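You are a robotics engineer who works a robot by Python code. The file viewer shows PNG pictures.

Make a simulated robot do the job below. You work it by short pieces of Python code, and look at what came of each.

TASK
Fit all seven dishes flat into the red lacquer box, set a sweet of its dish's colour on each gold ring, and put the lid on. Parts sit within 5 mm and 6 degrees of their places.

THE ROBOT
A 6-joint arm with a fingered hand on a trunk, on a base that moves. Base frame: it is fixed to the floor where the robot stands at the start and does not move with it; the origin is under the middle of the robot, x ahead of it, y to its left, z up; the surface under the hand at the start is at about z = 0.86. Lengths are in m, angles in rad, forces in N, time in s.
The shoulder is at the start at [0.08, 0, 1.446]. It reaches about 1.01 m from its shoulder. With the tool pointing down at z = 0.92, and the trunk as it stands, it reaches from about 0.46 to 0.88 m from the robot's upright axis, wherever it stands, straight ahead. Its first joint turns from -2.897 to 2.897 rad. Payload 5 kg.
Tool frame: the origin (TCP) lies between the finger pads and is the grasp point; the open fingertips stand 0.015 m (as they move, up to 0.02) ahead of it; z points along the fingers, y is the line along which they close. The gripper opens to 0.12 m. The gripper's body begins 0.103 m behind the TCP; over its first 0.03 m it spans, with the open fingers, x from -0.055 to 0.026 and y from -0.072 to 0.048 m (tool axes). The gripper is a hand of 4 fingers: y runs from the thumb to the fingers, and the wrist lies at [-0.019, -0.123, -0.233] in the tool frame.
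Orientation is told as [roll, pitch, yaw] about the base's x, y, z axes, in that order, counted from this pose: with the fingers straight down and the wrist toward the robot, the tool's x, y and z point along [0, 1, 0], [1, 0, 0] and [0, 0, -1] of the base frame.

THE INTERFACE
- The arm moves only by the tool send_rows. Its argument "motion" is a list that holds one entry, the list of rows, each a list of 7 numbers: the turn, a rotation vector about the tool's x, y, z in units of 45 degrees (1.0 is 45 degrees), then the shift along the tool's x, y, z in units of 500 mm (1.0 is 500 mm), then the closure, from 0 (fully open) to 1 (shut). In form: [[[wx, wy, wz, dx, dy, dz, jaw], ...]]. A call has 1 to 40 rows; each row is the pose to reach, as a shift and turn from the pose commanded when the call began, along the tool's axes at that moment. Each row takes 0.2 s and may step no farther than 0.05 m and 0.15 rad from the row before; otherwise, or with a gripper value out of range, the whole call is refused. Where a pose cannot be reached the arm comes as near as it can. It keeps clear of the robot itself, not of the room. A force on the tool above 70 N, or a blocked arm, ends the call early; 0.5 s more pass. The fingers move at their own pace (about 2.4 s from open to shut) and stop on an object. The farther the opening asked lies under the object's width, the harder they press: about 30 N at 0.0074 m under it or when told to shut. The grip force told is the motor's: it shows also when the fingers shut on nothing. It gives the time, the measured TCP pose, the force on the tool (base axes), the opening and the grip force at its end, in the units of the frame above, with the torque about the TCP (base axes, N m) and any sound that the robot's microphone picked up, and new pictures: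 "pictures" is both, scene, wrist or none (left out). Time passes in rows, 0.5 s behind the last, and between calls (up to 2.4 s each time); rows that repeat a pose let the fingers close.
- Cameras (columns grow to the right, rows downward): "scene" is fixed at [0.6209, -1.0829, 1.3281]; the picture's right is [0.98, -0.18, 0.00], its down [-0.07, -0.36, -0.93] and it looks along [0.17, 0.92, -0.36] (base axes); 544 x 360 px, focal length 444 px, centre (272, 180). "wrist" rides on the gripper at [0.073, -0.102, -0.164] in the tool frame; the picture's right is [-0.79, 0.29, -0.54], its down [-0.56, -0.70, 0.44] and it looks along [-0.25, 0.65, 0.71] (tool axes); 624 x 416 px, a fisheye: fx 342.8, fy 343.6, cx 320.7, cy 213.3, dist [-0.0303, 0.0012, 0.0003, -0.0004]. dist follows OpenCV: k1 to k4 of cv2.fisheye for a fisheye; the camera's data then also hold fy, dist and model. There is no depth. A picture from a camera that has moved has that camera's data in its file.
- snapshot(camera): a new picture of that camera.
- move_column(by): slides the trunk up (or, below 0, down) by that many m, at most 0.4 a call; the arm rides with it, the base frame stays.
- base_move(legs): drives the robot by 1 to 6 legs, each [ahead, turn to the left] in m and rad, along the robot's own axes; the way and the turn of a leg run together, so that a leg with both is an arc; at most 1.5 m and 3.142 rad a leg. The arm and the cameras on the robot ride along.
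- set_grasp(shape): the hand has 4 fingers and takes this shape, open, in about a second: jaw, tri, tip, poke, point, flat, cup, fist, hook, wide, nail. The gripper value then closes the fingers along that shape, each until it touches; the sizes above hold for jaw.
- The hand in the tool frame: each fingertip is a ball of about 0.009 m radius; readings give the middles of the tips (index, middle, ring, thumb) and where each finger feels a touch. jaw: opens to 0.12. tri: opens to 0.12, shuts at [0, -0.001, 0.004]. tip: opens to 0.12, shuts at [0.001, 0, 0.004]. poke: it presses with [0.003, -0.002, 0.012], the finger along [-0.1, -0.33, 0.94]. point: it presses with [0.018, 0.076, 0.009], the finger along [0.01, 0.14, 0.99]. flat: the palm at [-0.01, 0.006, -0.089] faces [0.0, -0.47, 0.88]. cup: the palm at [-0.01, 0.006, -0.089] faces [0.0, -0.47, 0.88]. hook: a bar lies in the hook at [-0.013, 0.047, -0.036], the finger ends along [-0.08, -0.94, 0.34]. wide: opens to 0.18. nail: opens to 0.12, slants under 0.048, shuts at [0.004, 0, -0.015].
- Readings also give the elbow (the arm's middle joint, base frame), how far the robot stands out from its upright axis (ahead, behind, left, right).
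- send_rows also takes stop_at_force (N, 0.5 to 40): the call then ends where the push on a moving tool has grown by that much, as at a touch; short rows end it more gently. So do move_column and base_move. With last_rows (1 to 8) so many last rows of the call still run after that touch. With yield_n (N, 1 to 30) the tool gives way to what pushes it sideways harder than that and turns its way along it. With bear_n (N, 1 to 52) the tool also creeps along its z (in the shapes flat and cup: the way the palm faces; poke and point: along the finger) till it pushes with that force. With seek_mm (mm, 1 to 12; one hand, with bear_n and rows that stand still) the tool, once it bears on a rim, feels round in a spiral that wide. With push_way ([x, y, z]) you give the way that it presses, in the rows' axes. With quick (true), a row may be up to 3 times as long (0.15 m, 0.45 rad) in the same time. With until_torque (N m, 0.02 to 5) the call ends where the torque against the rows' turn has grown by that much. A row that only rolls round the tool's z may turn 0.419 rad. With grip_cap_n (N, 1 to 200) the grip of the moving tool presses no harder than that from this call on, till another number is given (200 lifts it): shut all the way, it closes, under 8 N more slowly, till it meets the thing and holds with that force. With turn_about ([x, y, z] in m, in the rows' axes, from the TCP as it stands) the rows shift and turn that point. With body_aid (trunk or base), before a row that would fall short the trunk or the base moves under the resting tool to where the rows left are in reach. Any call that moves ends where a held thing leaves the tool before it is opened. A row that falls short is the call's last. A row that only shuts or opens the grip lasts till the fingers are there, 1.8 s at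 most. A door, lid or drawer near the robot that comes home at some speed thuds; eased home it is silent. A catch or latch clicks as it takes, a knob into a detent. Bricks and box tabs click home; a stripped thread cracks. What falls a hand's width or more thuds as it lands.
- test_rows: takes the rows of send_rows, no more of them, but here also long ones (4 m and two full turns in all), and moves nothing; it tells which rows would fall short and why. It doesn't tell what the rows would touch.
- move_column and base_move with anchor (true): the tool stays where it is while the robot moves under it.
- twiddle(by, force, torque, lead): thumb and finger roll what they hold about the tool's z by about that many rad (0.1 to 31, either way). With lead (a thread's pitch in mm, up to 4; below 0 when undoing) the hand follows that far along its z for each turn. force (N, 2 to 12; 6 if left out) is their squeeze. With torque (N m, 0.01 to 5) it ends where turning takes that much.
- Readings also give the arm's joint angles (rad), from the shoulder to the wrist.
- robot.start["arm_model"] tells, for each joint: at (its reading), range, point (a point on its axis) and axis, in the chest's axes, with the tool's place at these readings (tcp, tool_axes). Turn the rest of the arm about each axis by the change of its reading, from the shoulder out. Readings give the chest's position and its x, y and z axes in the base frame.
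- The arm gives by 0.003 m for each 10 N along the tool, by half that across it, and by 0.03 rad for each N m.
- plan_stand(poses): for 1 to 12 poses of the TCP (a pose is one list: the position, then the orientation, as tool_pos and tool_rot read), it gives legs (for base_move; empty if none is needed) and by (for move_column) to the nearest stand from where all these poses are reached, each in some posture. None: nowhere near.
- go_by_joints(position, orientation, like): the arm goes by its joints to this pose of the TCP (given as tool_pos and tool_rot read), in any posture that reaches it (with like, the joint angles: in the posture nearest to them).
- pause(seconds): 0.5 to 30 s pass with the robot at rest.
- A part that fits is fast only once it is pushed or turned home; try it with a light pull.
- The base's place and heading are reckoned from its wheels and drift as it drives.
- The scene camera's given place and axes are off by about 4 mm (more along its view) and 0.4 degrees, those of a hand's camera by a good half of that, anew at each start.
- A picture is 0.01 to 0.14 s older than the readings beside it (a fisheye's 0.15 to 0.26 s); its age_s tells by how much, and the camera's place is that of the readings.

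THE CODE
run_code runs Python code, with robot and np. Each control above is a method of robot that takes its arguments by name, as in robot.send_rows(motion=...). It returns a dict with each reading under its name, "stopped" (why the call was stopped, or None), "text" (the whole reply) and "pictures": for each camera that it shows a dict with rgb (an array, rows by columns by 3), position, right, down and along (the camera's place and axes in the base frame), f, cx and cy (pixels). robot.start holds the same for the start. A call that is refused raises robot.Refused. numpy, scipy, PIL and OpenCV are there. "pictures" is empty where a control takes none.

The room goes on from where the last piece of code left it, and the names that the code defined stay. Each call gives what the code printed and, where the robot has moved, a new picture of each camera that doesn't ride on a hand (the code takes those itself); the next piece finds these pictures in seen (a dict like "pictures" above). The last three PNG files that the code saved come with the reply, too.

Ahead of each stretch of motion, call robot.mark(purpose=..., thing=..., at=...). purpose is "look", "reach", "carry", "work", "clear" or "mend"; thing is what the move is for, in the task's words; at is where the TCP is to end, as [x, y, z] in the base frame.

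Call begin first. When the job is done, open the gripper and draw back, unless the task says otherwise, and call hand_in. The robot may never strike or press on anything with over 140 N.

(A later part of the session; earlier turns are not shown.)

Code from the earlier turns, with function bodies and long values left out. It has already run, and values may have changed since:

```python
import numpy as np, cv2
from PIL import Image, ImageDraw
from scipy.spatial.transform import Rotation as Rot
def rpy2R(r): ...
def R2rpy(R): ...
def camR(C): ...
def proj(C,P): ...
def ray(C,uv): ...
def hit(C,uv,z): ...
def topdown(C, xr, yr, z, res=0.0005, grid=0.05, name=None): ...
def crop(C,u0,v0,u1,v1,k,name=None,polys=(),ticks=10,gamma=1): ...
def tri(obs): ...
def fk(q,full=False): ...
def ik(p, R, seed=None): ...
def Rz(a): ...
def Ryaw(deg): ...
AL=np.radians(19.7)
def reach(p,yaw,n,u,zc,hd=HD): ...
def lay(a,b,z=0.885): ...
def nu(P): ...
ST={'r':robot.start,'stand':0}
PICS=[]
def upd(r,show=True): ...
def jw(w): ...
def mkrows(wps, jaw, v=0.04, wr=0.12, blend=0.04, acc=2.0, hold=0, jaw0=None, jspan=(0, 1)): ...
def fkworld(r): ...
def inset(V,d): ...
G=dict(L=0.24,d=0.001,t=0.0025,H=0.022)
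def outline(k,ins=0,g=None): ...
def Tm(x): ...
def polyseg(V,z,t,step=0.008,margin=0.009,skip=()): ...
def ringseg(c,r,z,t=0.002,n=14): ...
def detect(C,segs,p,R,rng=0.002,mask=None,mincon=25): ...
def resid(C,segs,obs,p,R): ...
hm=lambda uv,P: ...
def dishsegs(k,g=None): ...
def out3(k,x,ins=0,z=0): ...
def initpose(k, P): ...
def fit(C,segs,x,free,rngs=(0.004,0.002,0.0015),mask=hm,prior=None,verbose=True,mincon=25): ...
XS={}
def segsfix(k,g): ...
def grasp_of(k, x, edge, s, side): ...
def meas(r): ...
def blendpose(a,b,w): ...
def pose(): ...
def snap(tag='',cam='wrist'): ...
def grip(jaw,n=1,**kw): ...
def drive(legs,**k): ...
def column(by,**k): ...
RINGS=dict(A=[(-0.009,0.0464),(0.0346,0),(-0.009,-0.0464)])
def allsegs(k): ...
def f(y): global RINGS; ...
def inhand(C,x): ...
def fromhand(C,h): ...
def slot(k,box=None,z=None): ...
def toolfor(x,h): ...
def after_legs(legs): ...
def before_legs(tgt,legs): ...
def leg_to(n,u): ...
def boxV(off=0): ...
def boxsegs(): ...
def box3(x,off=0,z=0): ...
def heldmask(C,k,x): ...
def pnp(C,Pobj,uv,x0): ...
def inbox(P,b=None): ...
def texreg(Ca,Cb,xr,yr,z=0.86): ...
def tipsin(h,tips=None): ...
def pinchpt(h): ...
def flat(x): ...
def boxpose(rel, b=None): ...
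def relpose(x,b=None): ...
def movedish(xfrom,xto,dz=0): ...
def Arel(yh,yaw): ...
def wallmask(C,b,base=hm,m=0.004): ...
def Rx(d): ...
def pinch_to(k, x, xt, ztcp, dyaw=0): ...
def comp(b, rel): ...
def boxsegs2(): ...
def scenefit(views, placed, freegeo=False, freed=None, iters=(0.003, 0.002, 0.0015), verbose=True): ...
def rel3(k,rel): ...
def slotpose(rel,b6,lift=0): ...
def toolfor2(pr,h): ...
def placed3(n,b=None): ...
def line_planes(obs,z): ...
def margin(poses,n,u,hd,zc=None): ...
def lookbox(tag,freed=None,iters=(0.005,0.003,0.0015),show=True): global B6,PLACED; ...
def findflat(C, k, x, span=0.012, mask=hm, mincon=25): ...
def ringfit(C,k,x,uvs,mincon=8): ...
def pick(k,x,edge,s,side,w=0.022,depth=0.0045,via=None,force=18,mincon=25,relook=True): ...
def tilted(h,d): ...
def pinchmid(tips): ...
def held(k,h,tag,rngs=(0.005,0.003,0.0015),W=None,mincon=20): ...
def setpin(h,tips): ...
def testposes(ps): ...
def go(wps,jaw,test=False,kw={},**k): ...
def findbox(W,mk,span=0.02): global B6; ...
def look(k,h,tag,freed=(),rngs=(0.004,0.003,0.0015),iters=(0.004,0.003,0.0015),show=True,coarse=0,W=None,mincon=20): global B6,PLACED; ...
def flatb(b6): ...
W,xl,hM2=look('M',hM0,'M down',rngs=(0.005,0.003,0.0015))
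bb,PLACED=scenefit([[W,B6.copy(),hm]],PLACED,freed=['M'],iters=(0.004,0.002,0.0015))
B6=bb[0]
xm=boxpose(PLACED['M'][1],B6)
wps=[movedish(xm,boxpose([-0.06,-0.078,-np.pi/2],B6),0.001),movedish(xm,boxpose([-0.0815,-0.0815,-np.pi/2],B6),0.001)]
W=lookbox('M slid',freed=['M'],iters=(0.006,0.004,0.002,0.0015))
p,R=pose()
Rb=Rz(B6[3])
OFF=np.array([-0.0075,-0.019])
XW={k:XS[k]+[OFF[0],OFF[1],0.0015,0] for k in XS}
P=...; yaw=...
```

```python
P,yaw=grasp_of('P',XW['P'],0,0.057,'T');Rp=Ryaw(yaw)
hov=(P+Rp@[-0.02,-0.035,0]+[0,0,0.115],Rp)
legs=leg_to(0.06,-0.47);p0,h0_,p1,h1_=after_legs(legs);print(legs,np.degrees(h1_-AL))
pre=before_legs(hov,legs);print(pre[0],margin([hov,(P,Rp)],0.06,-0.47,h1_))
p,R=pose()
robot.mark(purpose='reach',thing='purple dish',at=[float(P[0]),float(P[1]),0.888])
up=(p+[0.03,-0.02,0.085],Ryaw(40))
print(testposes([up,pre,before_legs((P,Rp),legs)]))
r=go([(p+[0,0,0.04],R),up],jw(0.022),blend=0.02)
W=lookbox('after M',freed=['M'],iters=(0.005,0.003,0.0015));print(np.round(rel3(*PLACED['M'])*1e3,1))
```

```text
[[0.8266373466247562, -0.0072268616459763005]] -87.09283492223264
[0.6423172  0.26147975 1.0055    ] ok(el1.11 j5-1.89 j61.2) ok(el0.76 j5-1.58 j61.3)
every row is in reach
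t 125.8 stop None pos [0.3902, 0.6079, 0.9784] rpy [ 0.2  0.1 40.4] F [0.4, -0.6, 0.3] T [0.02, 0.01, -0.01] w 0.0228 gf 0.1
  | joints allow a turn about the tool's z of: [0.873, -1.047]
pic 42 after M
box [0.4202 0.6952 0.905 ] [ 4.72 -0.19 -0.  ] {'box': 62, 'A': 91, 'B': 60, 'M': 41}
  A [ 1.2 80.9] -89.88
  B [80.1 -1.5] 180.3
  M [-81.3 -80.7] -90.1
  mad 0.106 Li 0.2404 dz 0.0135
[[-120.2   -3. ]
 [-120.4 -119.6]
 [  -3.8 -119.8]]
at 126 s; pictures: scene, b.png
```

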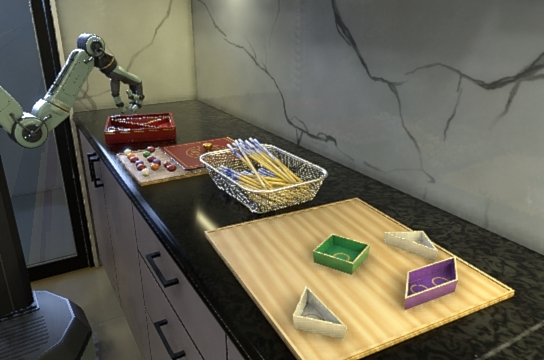

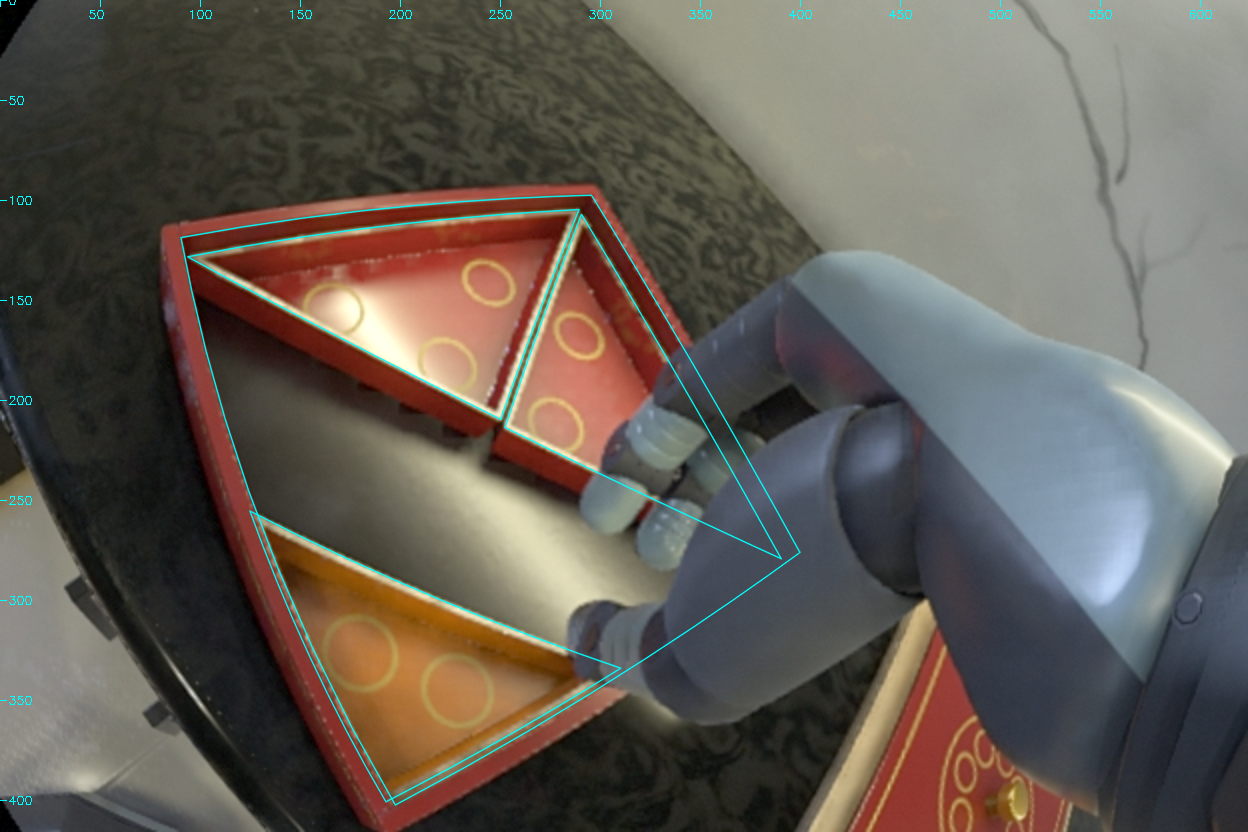

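```python
r=go([pre],jw(0.022),wr=0.13)
r=drive(legs)
W=snap('hover P')
xp=findflat(W,'P',XW['P']);xp2,_=fit(W,dishsegs('P'),xp,[0,1,2,3],rngs=(0.0015,))
crop(W,0,0,624,416,2,'b.png',ticks=50,polys=[out3('P',xp)])
```

```text
t 130.0 stop None pos [0.6421, 0.259, 1.0059] rpy [ -0.1   0.  -73.6] F [-0.2, 0.1, -0.3] T [0.04, 0.0, 0.01] w 0.0228 gf 0.1
  | joints allow a turn about the tool's z of: [0.524, -2.793]
t 134.7 stop None pos [0.9586, -0.4831, 1.0055] rpy [ -0.1   0.  -73.9] F [-0.5, 0.6, -0.5] T [-0.03, -0.01, -0.02] w 0.0228 gf 0.0
base n,u,head [ 0.0649 -0.4508] -87.31 q [-1.332, 0.949, 0.0, 1.119, -0.681, -1.894, 1.164]
pic 43 hover P
[ 1.0159 -0.488   0.8905] [16.11] n 40 mad px 0.11 edges mm {0: (12, 0.11), 1: (8, 0.06), 2: (12, 0.1), 3: (8, 0.07)}
[ 1.0158 -0.4878  0.8912] [16.12] n 40 mad px 0.08 edges mm {0: (12, 0.0), 1: (8, -0.03), 2: (12, 0.04), 3: (8, -0.0)}
at 135 s; pictures: scene, b.png
```

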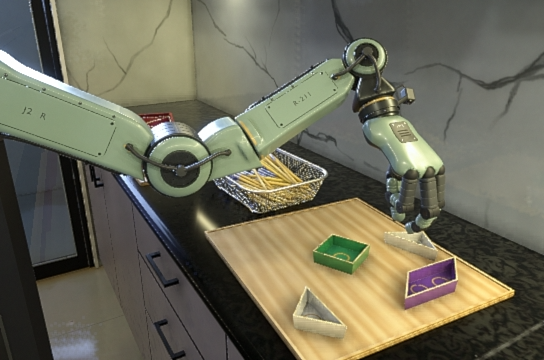

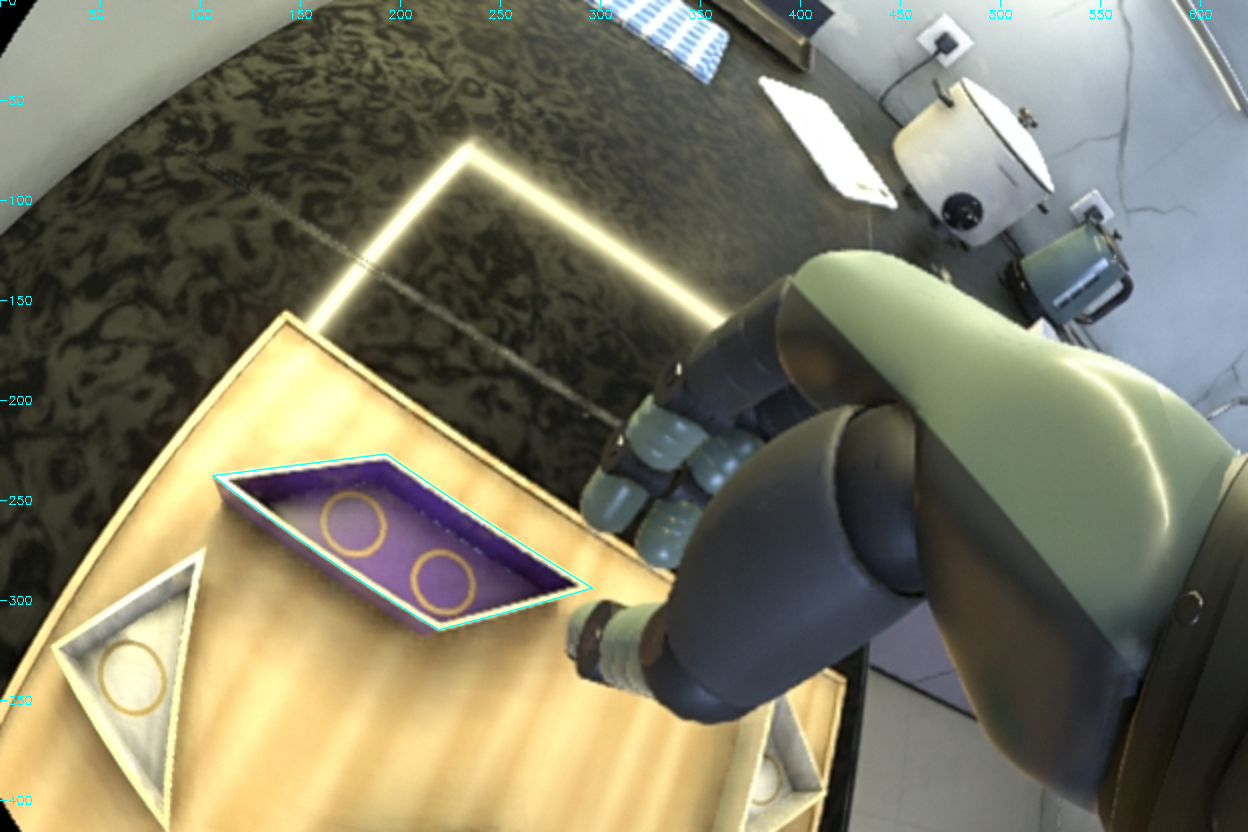

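```python
xp=xp2.copy()
RINGS['P']=ringfit(W,'P',xp,[(176.5,262),(221.5,291)])
OFF=xp[:2]-XS['P'][:2];print(OFF)
xs2=initpose('S2',hit(W,np.array([(25.5,324),(83,417),(102.5,273.5)]),0.891));xs2,_=fit(W,dishsegs('S2'),xs2,[0,1,3],rngs=(0.003,0.0015),mincon=12)
p_,R_=Tm(xs2);print('white ring',R_.T@(hit(W,np.array([66,339.]),0.891-G['D'])-p_),outline('S2'))
xp,hP0=pick('P',xp,0,0.057,'T',w=0.02,depth=0.002)
setpin(hP0,PICS[-1]['tips'])
crop(PICS[-1],50,100,450,416,3,'b.png',ticks=50,polys=[out3('P',xp)])
```

```text
ring [ 0.0252 -0.0003] 20
ring [-0.0253 -0.0003] 20
[-0.00165006 -0.00704688]
[ 1.0493 -0.3558  0.891 ] [-52.75] n 25 mad px 0.33 edges mm {0: (7, 0.3), 1: (11, 0.22), 2: (7, 0.3)}
white ring [-0.00018816  0.00460176 -0.02189921] [[ 0.          0.03858579]
 [-0.05758579 -0.019     ]
 [ 0.05758579 -0.019     ]]
t 136.3 stop None pos [0.997, -0.5193, 0.9106] rpy [ -0.2   0.  -73.9] F [0.6, -0.2, 0.6] T [0.01, 0.02, 0.0] w 0.018 gf 0.1
  | joints allow a turn about the tool's z of: [0.175, -2.269]
pic 44 low P
[ 1.0158 -0.4873  0.8912] [16.41] n 48 mad px 0.66 edges mm {-1: (23, -0.1), 0: (4, -1.07), 1: (8, -0.44), 2: (12, -0.44), 3: (1, -1.04)}
t 137.7 stop None pos [0.9975, -0.5187, 0.8887] rpy [ -0.1   0.  -73.9] F [1.1, 0.5, -0.9] T [-0.01, 0.0, -0.01] w 0.018 gf 0.0
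  | joints allow a turn about the tool's z of: [0.175, -2.269]
t 138.8 stop None pos [0.9975, -0.5188, 0.8887] rpy [ -0.1   0.  -73.9] F [0.4, -0.4, -0.2] T [0.03, -0.02, -0.02] w 0.0001 gf 18.2
  | mean force: [0.01, -0.44, 0.2]
  | touch: [[0.0118, 0.003, 0.0053], [-0.0109, 0.0023, 0.0032], -, [-0.0005, -0.001, 0.004]]
  | joints allow a turn about the tool's z of: [0.175, -2.269]
tips [[0.012, 0.0091, 0.0049], [-0.0106, 0.0097, 0.0054], [-0.0325, -0.0087, -0.0664], [-0.0006, -0.0076, 0.0042]]
pic 45 gripped P
[ 1.0144 -0.4863  0.8912] [15.83] n 45 mad px 0.16 edges mm {-1: (20, 0.03), 0: (5, -0.09), 1: (8, -0.02), 2: (12, -0.04)}
[[-0.014, -0.0369, -0.007], [-0.0366, -0.0377, -0.0075], [-0.0268, -0.0203, -0.0063]]
at 139 s; pictures: scene, b.png
```

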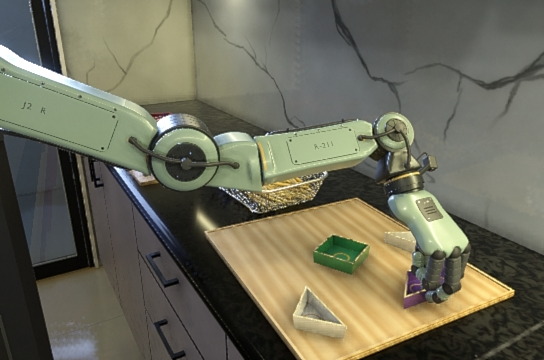

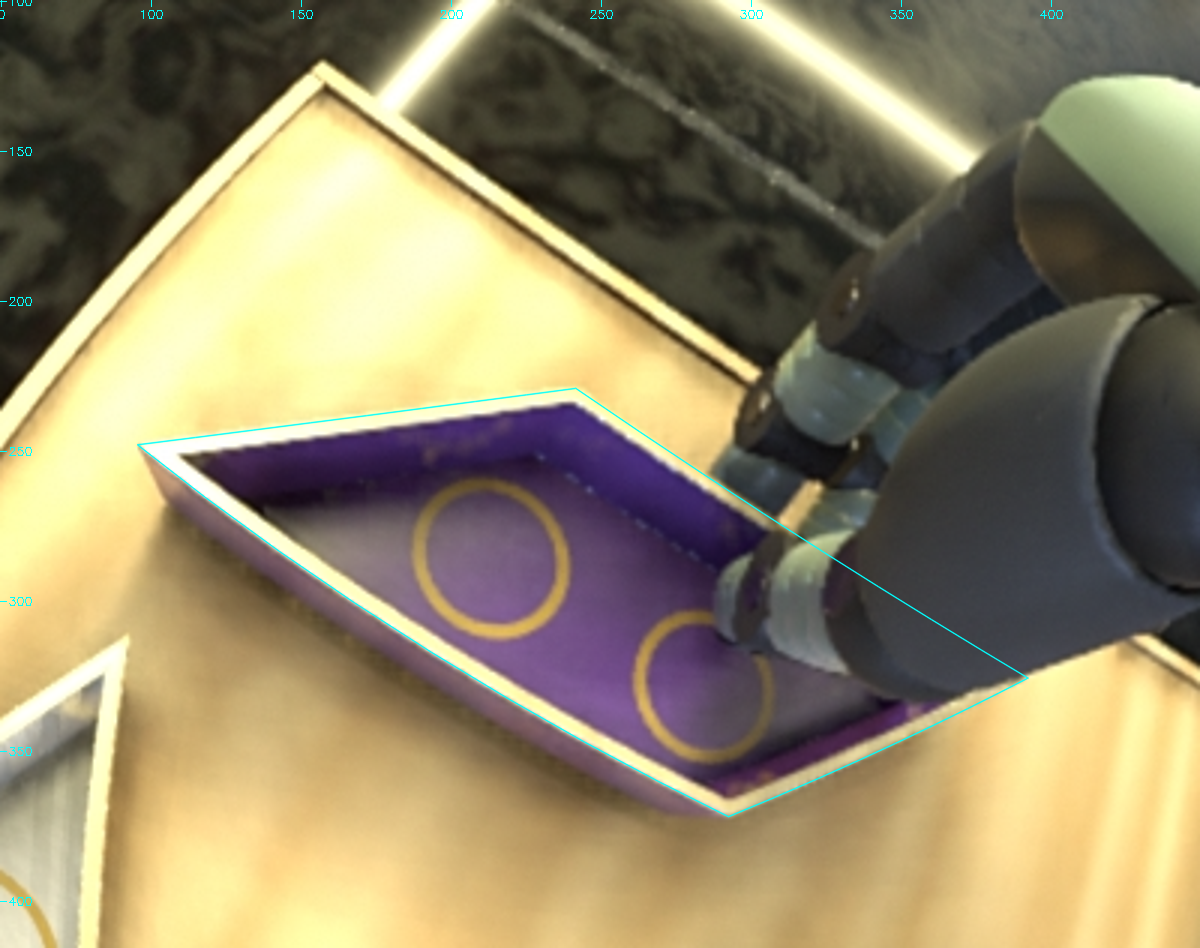

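```python
relP=np.array([-0.090,0.030,np.pi/2])
hP=tilted(hP0,-7);Bf=flatb(B6)
hov=toolfor2(slotpose(relP+[0.004,-0.004,0],Bf,0.11),hP);dn=toolfor2(slotpose(relP,Bf,0),hP)
robot.mark(purpose='carry',thing='purple dish',at=[float(v) for v in dn[0]])
legs=leg_to(0.03,0.44);p0,h0_,p1,h1_=after_legs(legs);pre=before_legs(hov,legs);print(legs,np.degrees(h1_-AL),pre[0],np.degrees(R2rpy(pre[1])))
print(testposes([pre,before_legs(dn,legs)]))
p,R=pose();R1=R@Rx(7)
wps=[(p+[0,0,0.045],R1),(np.array([0.88,-0.37,1.0]),blendpose((p,R1),pre,0.45)[1]),pre]
r=go(wps,1.0,v=0.038,acc=3,blend=0.06)
W,xl,hP=held('P',hP,'P carried',rngs=(0.008,0.006,0.004,0.002))
crop(W,50,100,450,416,3,'b.png',ticks=50,polys=[out3('P',xl)])
```

```text
[[-0.891285371317175, -0.01534237170059678]] -88.18807297160228 [ 0.69175976 -0.12889135  0.99966629] [-0.03905884  7.00583038  6.03135564]
would fall short: row 1 (row 1: joint 5 at its end (1 is at the shoulder); short by 0.071 m and 0.192 rad; another posture of the arm reaches the last pose; with body_aid the robot looks for a place from which the rows are in reach)
Traceback (most recent call last):
  File "code68", line 10, in <module>
    r=go(wps,1.0,v=0.038,acc=3,blend=0.06)
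  File "code59", line 6, in go
    if 'every row is in reach' not in t: raise RuntimeError(t)
                                         ^^^^^^^^^^^^^^^^^^^^^
RuntimeError: would fall short: row 11, 12, 13, 14, 15, 16, 17, 18 (row 11: joint 5 at its end (1 is at the shoulder); short by 0.025 m and 0.052 rad; the last pose is in reach with the trunk moved by 0.05 m; with body_aid the robot looks for a place from which the rows are in reach)
at 139 s; pictures: scene
```

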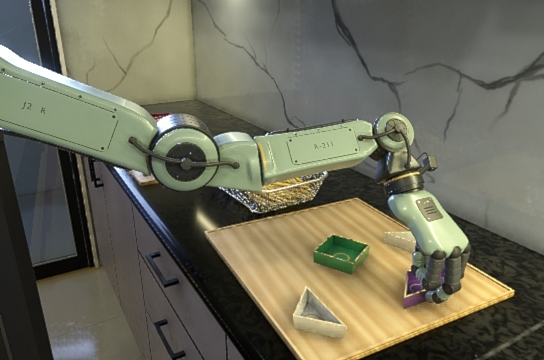

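```python
r=column(0.105);print(r['fingertips'])
W,xl,hP=held('P',hP,'P lifted',rngs=(0.008,0.006,0.004,0.002))
crop(W,50,100,450,416,3,'b.png',ticks=50,polys=[out3('P',xl)])
hov=toolfor2(slotpose(relP+[0.004,-0.004,0],Bf,0.11),hP);dn=toolfor2(slotpose(relP,Bf,0),hP)
pre=before_legs(hov,legs);print(pre[0],np.degrees(R2rpy(pre[1])));print(testposes([pre,before_legs(dn,legs)]))
go([pre],1.0,v=0.038,acc=3,test=True)
```

```text
t 140.8 stop None pos [0.9974, -0.5202, 0.992] rpy [ -0.2   0.  -73.9] F [-0.8, -0.7, -2.2] T [-0.01, 0.02, -0.03] w 0.0001 gf 18.2
  | touch: [[0.0106, 0.0016, 0.0054], [-0.0119, 0.0031, 0.0052], -, [-0.0007, -0.0011, 0.0039]]
chest [0.2124, -0.401, 1.4199] q [-1.271, 1.0, 0.0, 0.667, -0.634, -1.539, 1.365]
[[0.0111, 0.0074, 0.0052], [-0.0119, 0.0091, 0.0034], [-0.033, -0.0047, -0.0778], [-0.0006, -0.0076, 0.0042]]
pic 46 P lifted
[ 1.0139 -0.4856  0.9832] [17.98 -7.66  6.71] n 36 mad px 0.11 edges mm {-1: (12, 0.11), 0: (5, 0.03), 1: (8, 0.03), 2: (11, -0.01)}
  in hand turn [-5.4 -8.6 -2.3] pin drift [-0.7  0.2  4.9]
[ 0.69219088 -0.12966436  1.00399849] [8.47204573 5.50996812 4.14399987]
every row is in reach
17 every row is in reach
at 141 s; pictures: scene, b.png
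```

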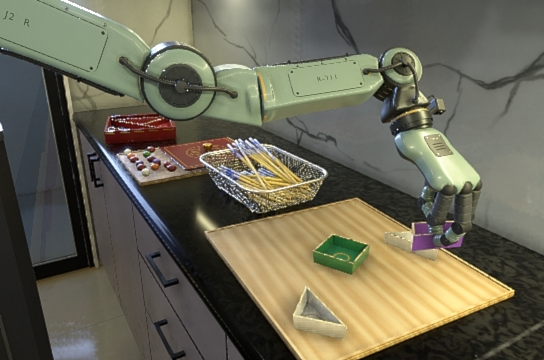

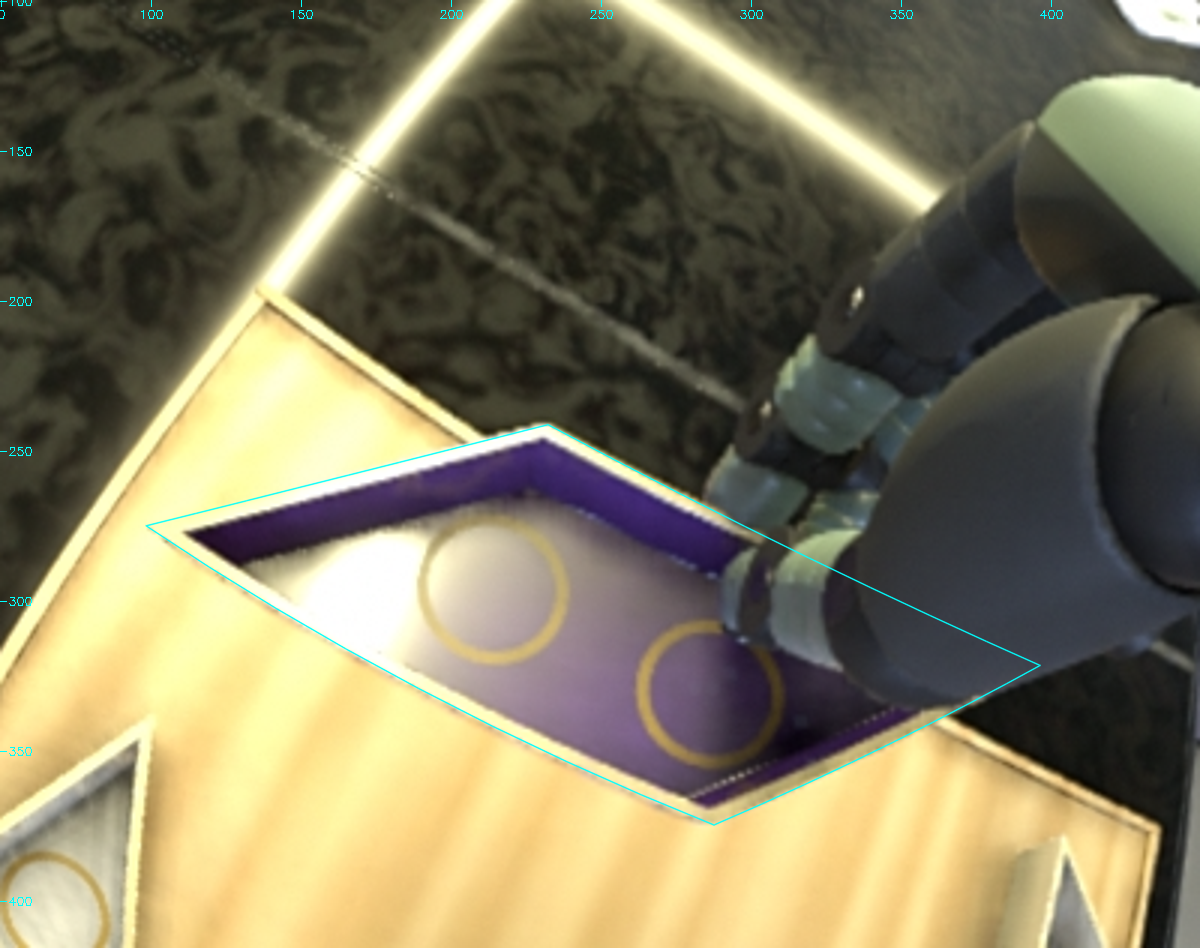

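```python
x45,_=fit(PICS[45],allsegs('P'),xp,[0,1,2,3],rngs=(0.002,0.0015));h45=inhand(PICS[45],x45);print(tipsin(h45,PICS[45]['tips']).tolist())
x45,_=fit(PICS[45],allsegs('P'),np.r_[xp,0,0],[0,1,2,3,4,5],rngs=(0.002,0.0015));h45=inhand(PICS[45],x45);print(tipsin(h45,PICS[45]['tips']).tolist())
x46,_=fit(W,allsegs('P'),xl,[0,1,2,3,4,5],rngs=(0.002,0.0015));h46=inhand(W,x46);print(tipsin(h46).tolist())
Image.fromarray(np.hstack([crop(PICS[i],230,200,400,370,4,ticks=0) for i in (45,46)])).save('b.png')
S=snap('',cam='scene');crop(S,390,190,490,270,10,'a.png')
```

```text
[ 1.0144 -0.4865  0.8908] [15.78] n 45 mad px 0.10 edges mm {-1: (20, 0.0), 0: (5, 0.02), 1: (8, -0.0), 2: (12, -0.04)}
[[-0.014, -0.0368, -0.0066], [-0.0366, -0.0376, -0.0071], [-0.0267, -0.0202, -0.0059]]
[ 1.0142 -0.4864  0.8912] [16.    0.6  -0.46] n 45 mad px 0.10 edges mm {-1: (20, 0.02), 0: (5, -0.06), 1: (8, -0.01), 2: (12, 0.03)}
[[-0.014, -0.0369, -0.0066], [-0.0366, -0.0376, -0.0069], [-0.0267, -0.0203, -0.0059]]
[ 1.0142 -0.4856  0.983 ] [17.8  -7.84  7.56] n 35 mad px 0.10 edges mm {-1: (11, 0.06), 0: (5, 0.05), 1: (8, 0.01), 2: (11, 0.01)}
[[-0.0155, -0.036, -0.0018], [-0.0386, -0.037, -0.0039], [-0.0269, -0.0207, -0.0013]]
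pic 47
at 141 s; pictures: b.png, a.png
```

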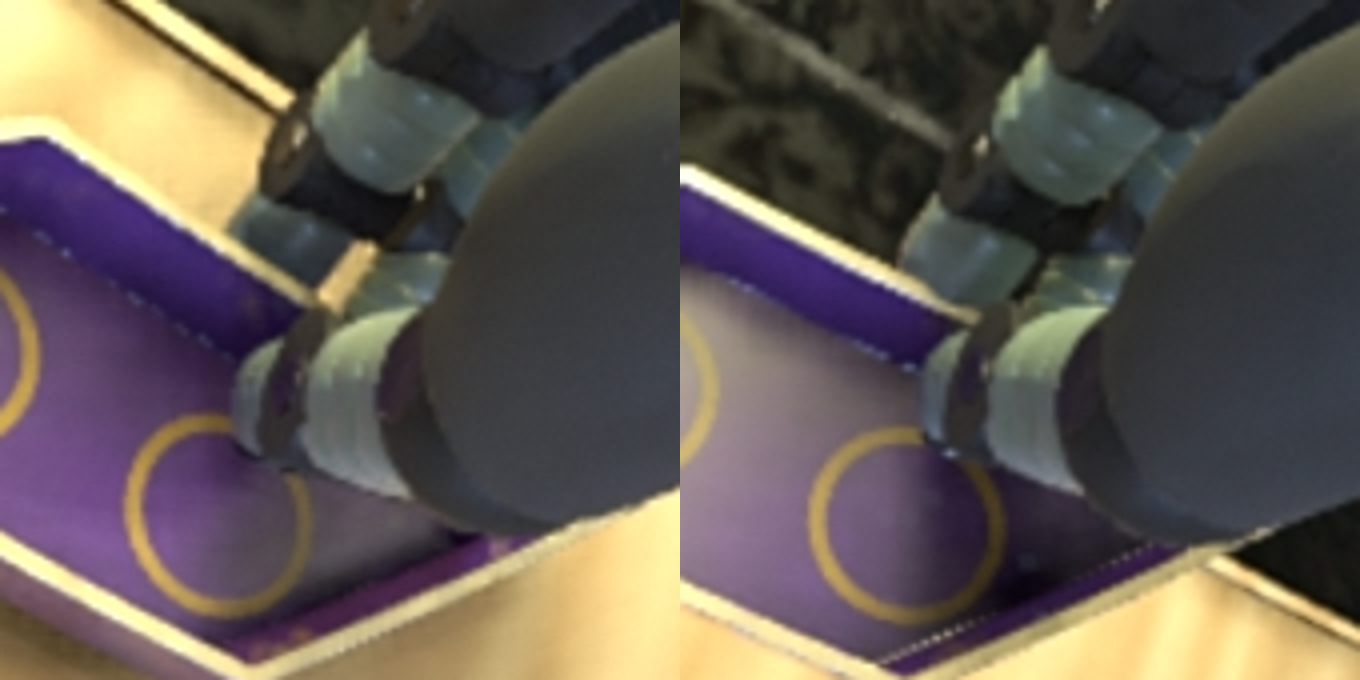

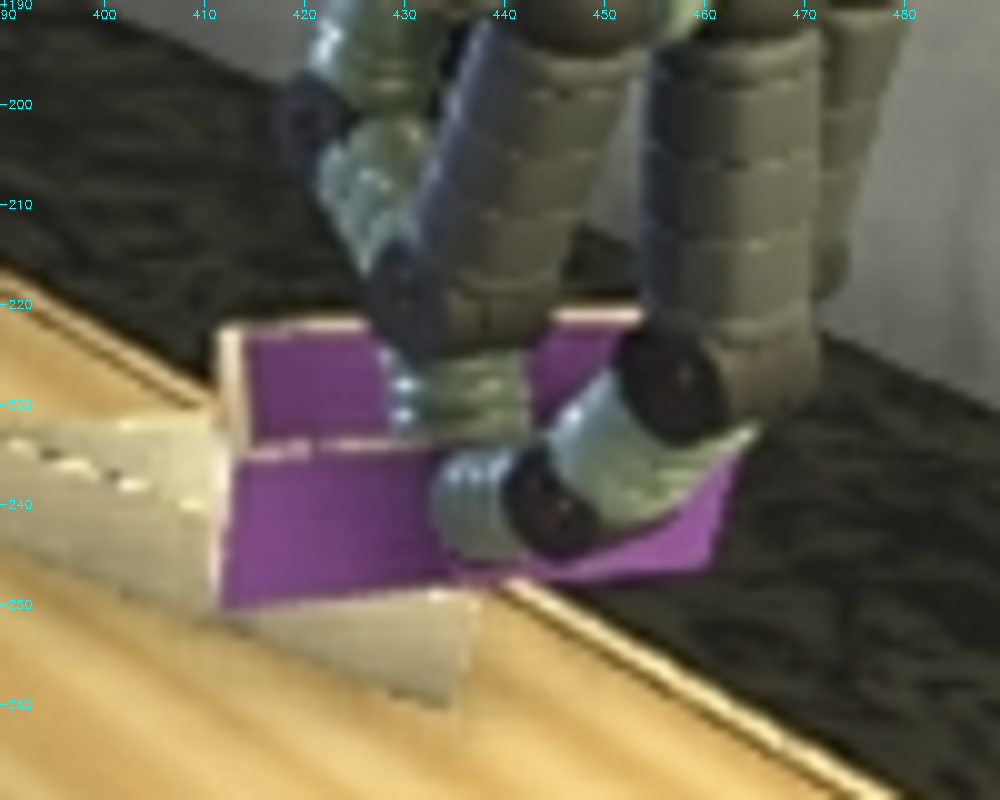

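```python
r=upd(robot.pause(seconds=1.0));print(r['fingertips'])
W=snap('P wait');x48,_=fit(W,allsegs('P'),fromhand(W,h46),[0,1,2,3,4,5],rngs=(0.003,0.0015));h48=inhand(W,x48);print(tipsin(h48).tolist())
print(h48[0]-h46[0],np.degrees(Rot.from_matrix(h48[1]@h46[1].T).as_rotvec()))
```

```text
t 141.8 stop None pos [0.9972, -0.5187, 0.9924] rpy [ -0.2   0.  -73.9] F [-0.4, 0.1, -1.6] T [-0.09, 0.02, 0.02] w 0.0001 gf 17.8
  | mean force: [-0.01, -0.12, -1.11]
  | touch: [[0.0113, 0.002, 0.0059], [-0.0127, 0.0028, 0.0046], -, [0.0, -0.0006, 0.0041]]
[[0.0111, 0.0074, 0.0052], [-0.0119, 0.0091, 0.0034], [-0.033, -0.0047, -0.0778], [-0.0006, -0.0076, 0.0042]]
pic 48 P wait
[ 1.014  -0.4864  0.9841] [17.84 -7.94  7.36] n 36 mad px 0.10 edges mm {-1: (11, 0.06), 0: (5, -0.07), 1: (8, 0.06), 2: (12, 0.01)}
[[-0.0155, -0.036, -0.0018], [-0.0385, -0.037, -0.0038], [-0.0268, -0.0207, -0.0012]]
[-1.07626388e-04 -3.52129970e-05  2.23748116e-05] [-0.12369055  0.18030199 -0.07153954]
at 142 s; pictures: scene
```

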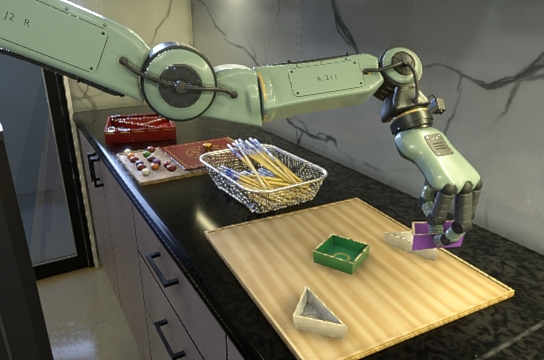

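```python
hP=h48;ST['pin']=hP[1].T@(pinchmid(W['tips'])-hP[0])
hov=toolfor2(slotpose(relP+[0.004,-0.004,0],Bf,0.108),hP);pre=before_legs(hov,legs)
r=go([pre],1.0,v=0.034,acc=4)
W,xl,hP=held('P',hP,'P swung',rngs=(0.004,0.002))
if np.linalg.norm(hP[0]-h48[0])<0.0015:
    legs=leg_to(0.03,0.44);r=drive(legs)
    W,xl,hP=look('P',hP,'P over box',coarse=0.02)
```

```text
t 145.9 stop None pos [0.6903, -0.1302, 1.0026] rpy [9.3 5.  4.6] F [0.6, 1.0, -1.2] T [-0.01, -0.04, -0.01] w 0.0001 gf 17.7
  | touch: [[0.0106, 0.0013, 0.0048], [-0.0122, 0.0036, 0.0044], -, [-0.0006, -0.0006, 0.0028]]
  | joints allow a turn about the tool's z of: [0.524, -2.094]
pic 49 P swung
[ 0.6592 -0.1058  0.9994] [96.36 -2.09 -1.54] n 46 mad px 0.04 edges mm {-1: (21, -0.0), 0: (5, -0.08), 1: (8, 0.05), 2: (12, -0.01)}
  in hand turn [ -6.3 -11.6  -2.7] pin drift [-0.6 -0.1 -0.7]
t 151.2 stop None pos [0.3459, 0.7309, 1.0027] rpy [9.3 5.1 3.5] F [-0.1, 1.1, -0.4] T [-0.08, -0.04, -0.02] w 0.0001 gf 17.7
  | touch: [[0.0111, 0.0022, 0.0054], [-0.0114, 0.0031, 0.0053], -, [-0.0006, -0.0012, 0.0036]]
base n,u,head [0.0319 0.4854] -88.17 q [-1.85, 0.323, 0.0, 1.962, -0.192, -1.735, 0.571]
pic 50 P over box
[0.3149 0.7548 0.9996] [95.31 -2.29 -1.49] n 45 mad px 0.08 edges mm {-1: (20, 0.02), 0: (5, -0.04), 1: (8, 0.05), 2: (12, 0.02)}
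  in hand turn [ -6.2 -11.8  -2.6] pin drift [-0.6  0.  -0.4]
coarse [2.380909e+03 5.200000e-03 1.000000e-02 1.750000e-02]
box [0.4242 0.7059 0.906 ] [ 5.22 -0.1   0.15] {'box': 39, 'A': 23, 'B': 31, 'M': 23}
  A [ 1.2 80.9] -89.88
  B [80.1 -1.5] 180.3
  M [-81.3 -80.7] -90.1
  mad 0.104 Li 0.2404 dz 0.0135
  bottom [[-75.0, -29.9, 73.7], [-75.1, 87.2, 69.0], [-133.2, 145.0, 65.1], [-133.1, 27.9, 69.9]]
  rim [[-75.6, -28.9, 97.7], [-75.7, 88.1, 92.9], [-133.8, 146.0, 89.1], [-133.7, 28.9, 93.9]]
  rel [-104.7   58.5   93.4] [90.06 -1.44 -2.33]
at 151 s; pictures: scene, b.png
```

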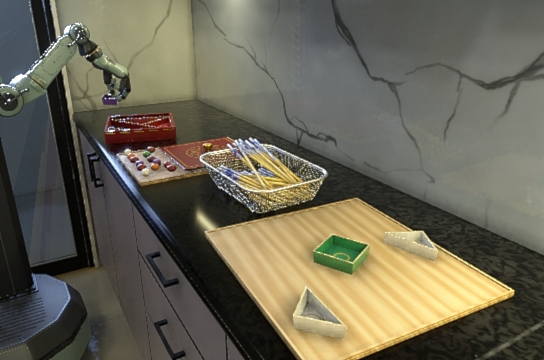

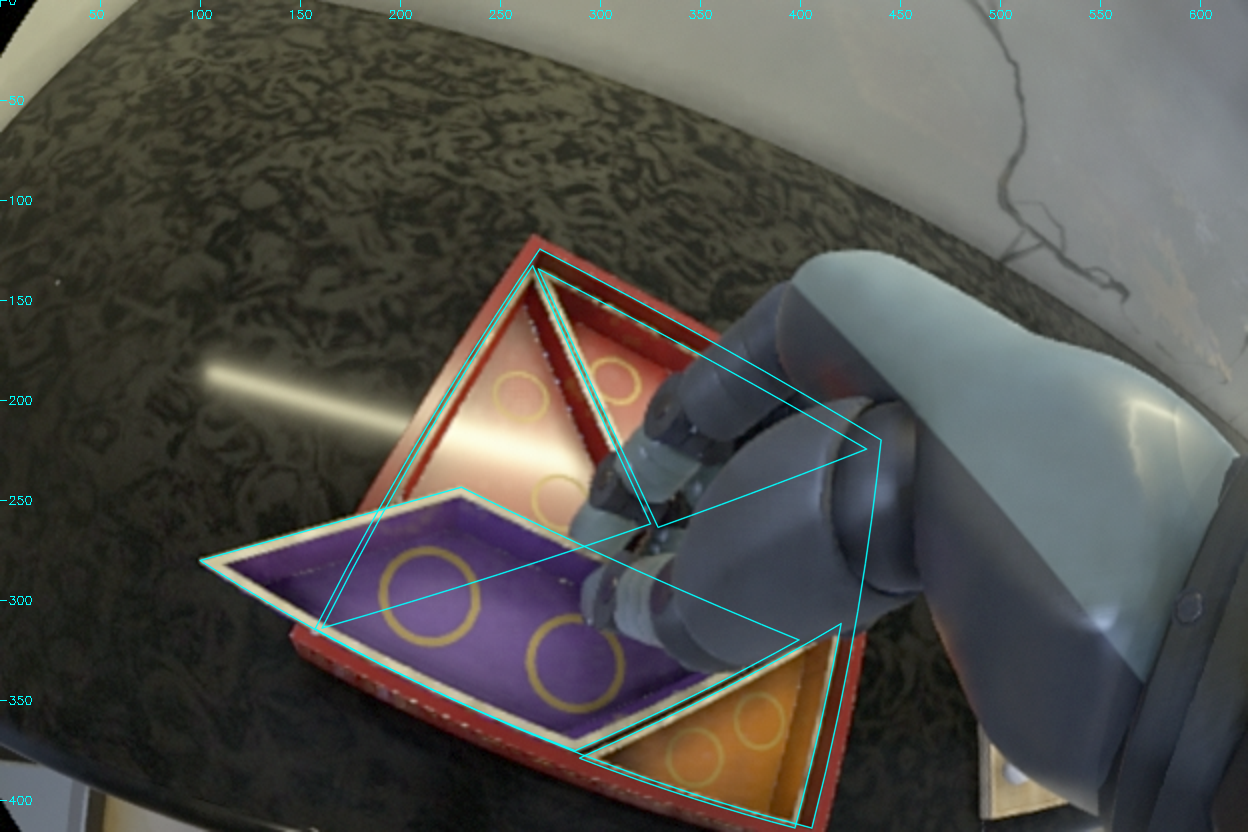

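```python
relI=np.array([-0.083,0.023,np.pi/2])
t1=toolfor2(slotpose(relI,B6,0.06),hP);t2=toolfor2(slotpose(relI,B6,0.031),hP)
r=go([t1,t2],1.0,v=0.02,wr=0.06,acc=2.5,blend=0.015)
W,xl,hP=look('P',hP,'P low')
```

```text
t 153.2 stop None pos [0.3707, 0.6971, 0.9231] rpy [11.6  6.6  3.8] F [-0.2, 0.9, -0.6] T [-0.07, -0.03, 0.0] w 0.0001 gf 18.0
  | touch: [[0.011, 0.0017, 0.0052], [-0.0118, 0.0034, 0.0048], -, [-0.0007, -0.0007, 0.0039]]
  | joints allow a turn about the tool's z of: [1.047, -2.443]
pic 51 P low
[0.3396 0.7208 0.9232] [ 9.537e+01 -7.000e-02 -1.800e-01] n 44 mad px 0.09 edges mm {-1: (19, 0.01), 0: (5, 0.1), 1: (8, 0.04), 2: (12, 0.02)}
  in hand turn [ -6.6 -11.8  -2.7] pin drift [-0.6 -0.1 -0.6]
box [0.4256 0.702  0.9065] [ 5.77  0.08 -0.09] {'box': 55, 'A': 22, 'B': 19, 'M': 25}
  A [ 1.2 80.9] -89.88
  B [80.1 -1.5] 180.3
  M [-81.3 -80.7] -90.1
  mad 0.162 Li 0.2404 dz 0.0135
  bottom [[-55.3, -60.5, -6.9], [-54.5, 56.7, -7.2], [-112.1, 115.1, -7.4], [-112.9, -2.1, -7.1]]
  rim [[-55.3, -60.4, 17.1], [-54.5, 56.8, 16.8], [-112.1, 115.2, 16.6], [-112.9, -2.0, 16.9]]
  rel [-83.7  27.4  16.9] [ 8.96e+01 -7.00e-02 -1.60e-01]
at 153 s; pictures: scene, b.png
```

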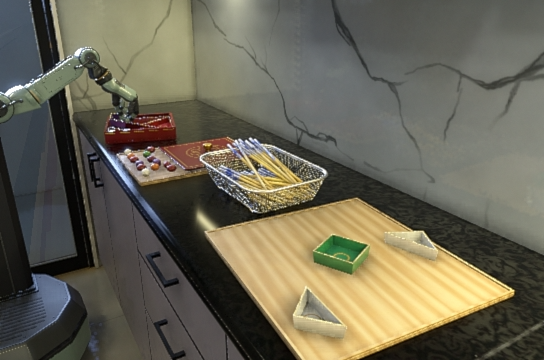

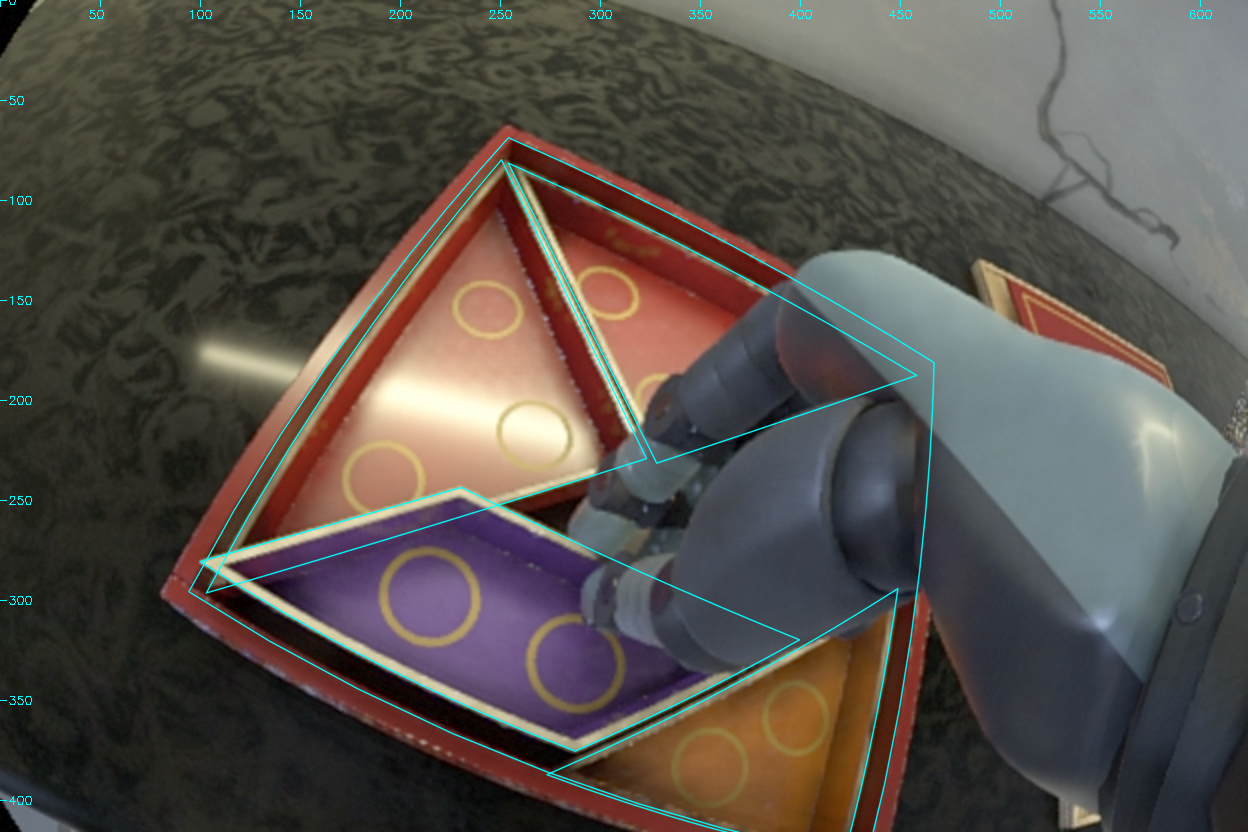

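```python
mk=heldmask(W,'P',xl)
bb,_=scenefit([[W,B6.copy(),mk]],PLACED,freed=[],iters=(0.003,0.002,0.002,0.0015));B6=bb[0]
print(np.round(inbox(Tm(xl)[0],B6)*1e3,1))
def ridge(W,k,rel,mk,rng=0.002):
    sg=allsegs(k);pr=comp(B6,rel);o=detect(W,sg,*pr,rng,wallmask(W,B6,mk),10);rr=resid(W,sg,o,*pr)
    ed=np.array([sg[a[0]][5] for a in o]);pp=np.array([a[2] for a in o])
    return {int(e):(int((ed==e).sum()),round(float(np.median(rr[ed==e]/pp[ed==e])*1e3),2)) for e in np.unique(ed)}
for n in PLACED: print(n,ridge(W,*PLACED[n],mk))
crop(W,200,190,460,416,5,'b.png',ticks=50,gamma=0.7,polys=[out3('P',xl),placed3('A'),placed3('M')])
```

```text
box [0.4266 0.7014 0.906 ] [ 5.22 -0.02  0.09] {'box': 64, 'A': 68, 'B': 44, 'M': 26}
  A [ 1.2 80.9] -89.88
  B [80.1 -1.5] 180.3
  M [-81.3 -80.7] -90.1
  mad 0.138 Li 0.2404 dz 0.0135
[-84.9  27.3  17.1]
A {-1: (23, 0.1), 0: (4, 0.1), 1: (16, -0.0), 2: (25, -0.2)}
B {-1: (14, 0.2), 0: (15, 0.2), 2: (15, -0.1)}
M {-1: (17, 0.0), 1: (10, -0.1)}
at 153 s; pictures: b.png
```

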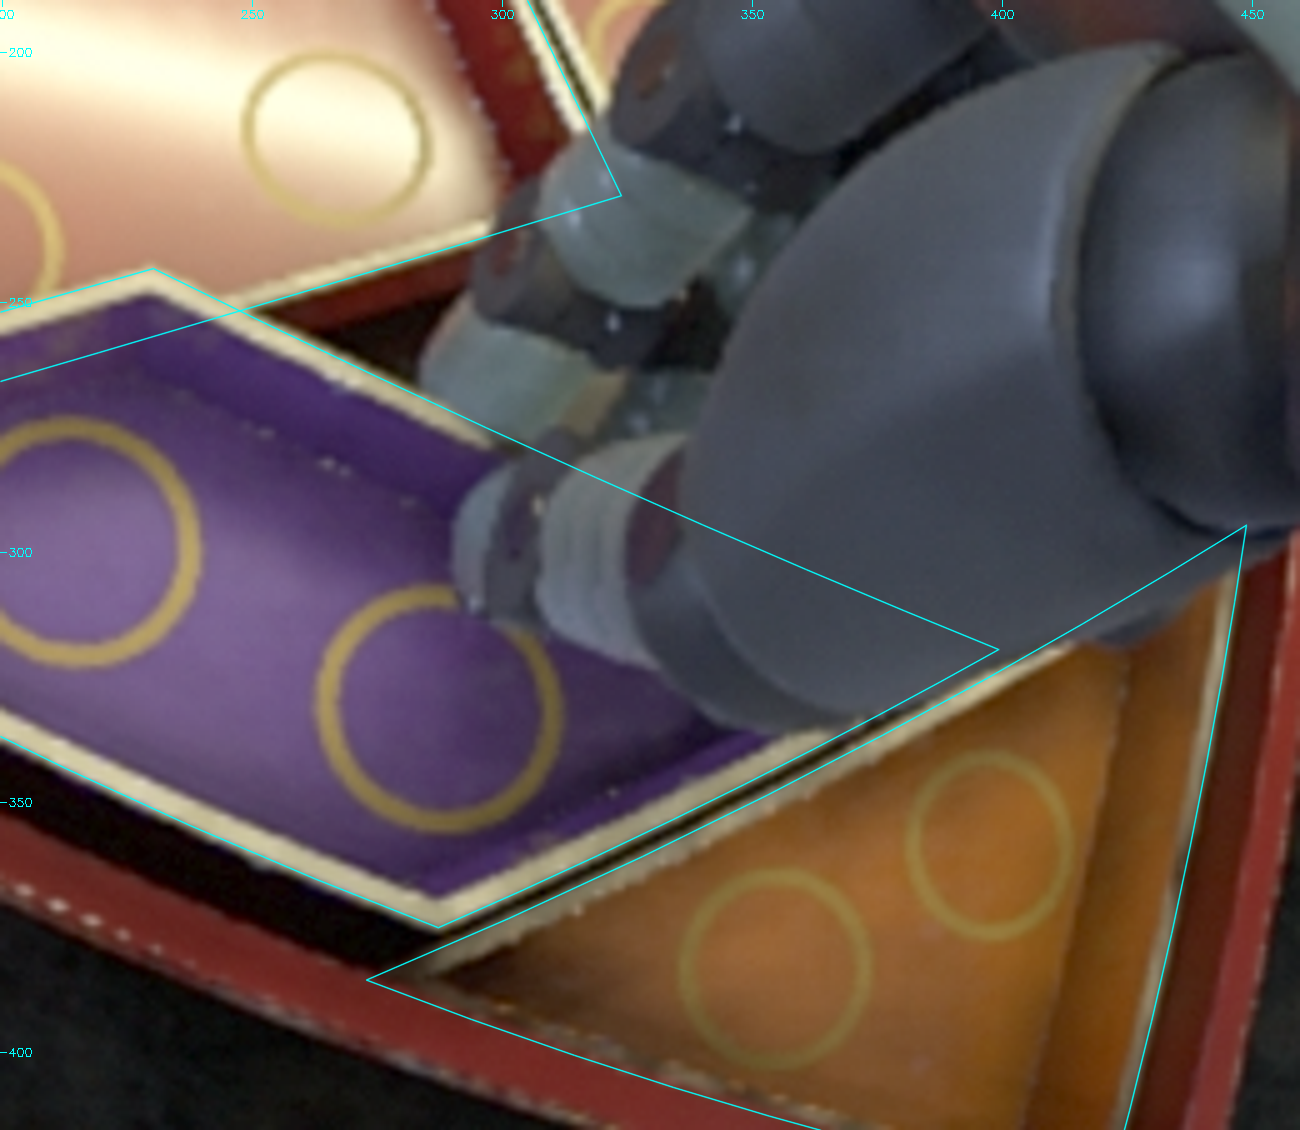

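```python
p,R=pose();Rb=Rz(B6[3]);a=p+Rb@[0.0,-0.0026,-0.003]
r=go([(a,R),(a+[0,0,-0.029],R)],1.0,v=0.005,acc=1,blend=0.002,kw=dict(stop_at_force=4))
W,xl,hP=look('P',hP,'P down',iters=(0.004,0.003,0.002,0.002,0.0015))
```

```text
t 155.0 stop None pos [0.3704, 0.6929, 0.893] rpy [11.7  6.5  3.8] F [-0.9, -1.0, 2.4] T [-0.04, 0.02, -0.04] w 0.0001 gf 18.1
  | touch: [[0.0101, 0.0022, 0.0048], [-0.0113, 0.0024, 0.0041], -, [-0.0018, -0.0008, 0.0043]]
  | joints allow a turn about the tool's z of: [1.222, -2.967]
pic 52 P down
[0.3396 0.7174 0.8915] [ 9.545e+01 -9.000e-02 -2.400e-01] n 44 mad px 0.14 edges mm {-1: (19, 0.0), 0: (5, 0.02), 1: (8, 0.06), 2: (12, -0.01)}
  in hand turn [ -6.6 -11.9  -2.8] pin drift [-0.4 -0.2 -0.8]
box [0.4255 0.701  0.9026] [ 5.26 -0.    0.17] {'box': 69, 'A': 75, 'B': 47, 'M': 28}
  A [ 1.2 80.9] -89.88
  B [80.1 -1.5] 180.3
  M [-81.3 -80.7] -90.1
  mad 0.135 Li 0.2404 dz 0.0135
  bottom [[-54.6, -63.3, -34.9], [-55.0, 53.9, -35.2], [-113.2, 111.7, -35.7], [-112.8, -5.5, -35.5]]
  rim [[-54.8, -63.2, -10.9], [-55.1, 54.0, -11.2], [-113.3, 111.8, -11.7], [-113.0, -5.4, -11.5]]
  rel [-84.   24.3 -11.3] [90.18 -0.41 -0.12]
at 155 s; pictures: scene, b.png
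```

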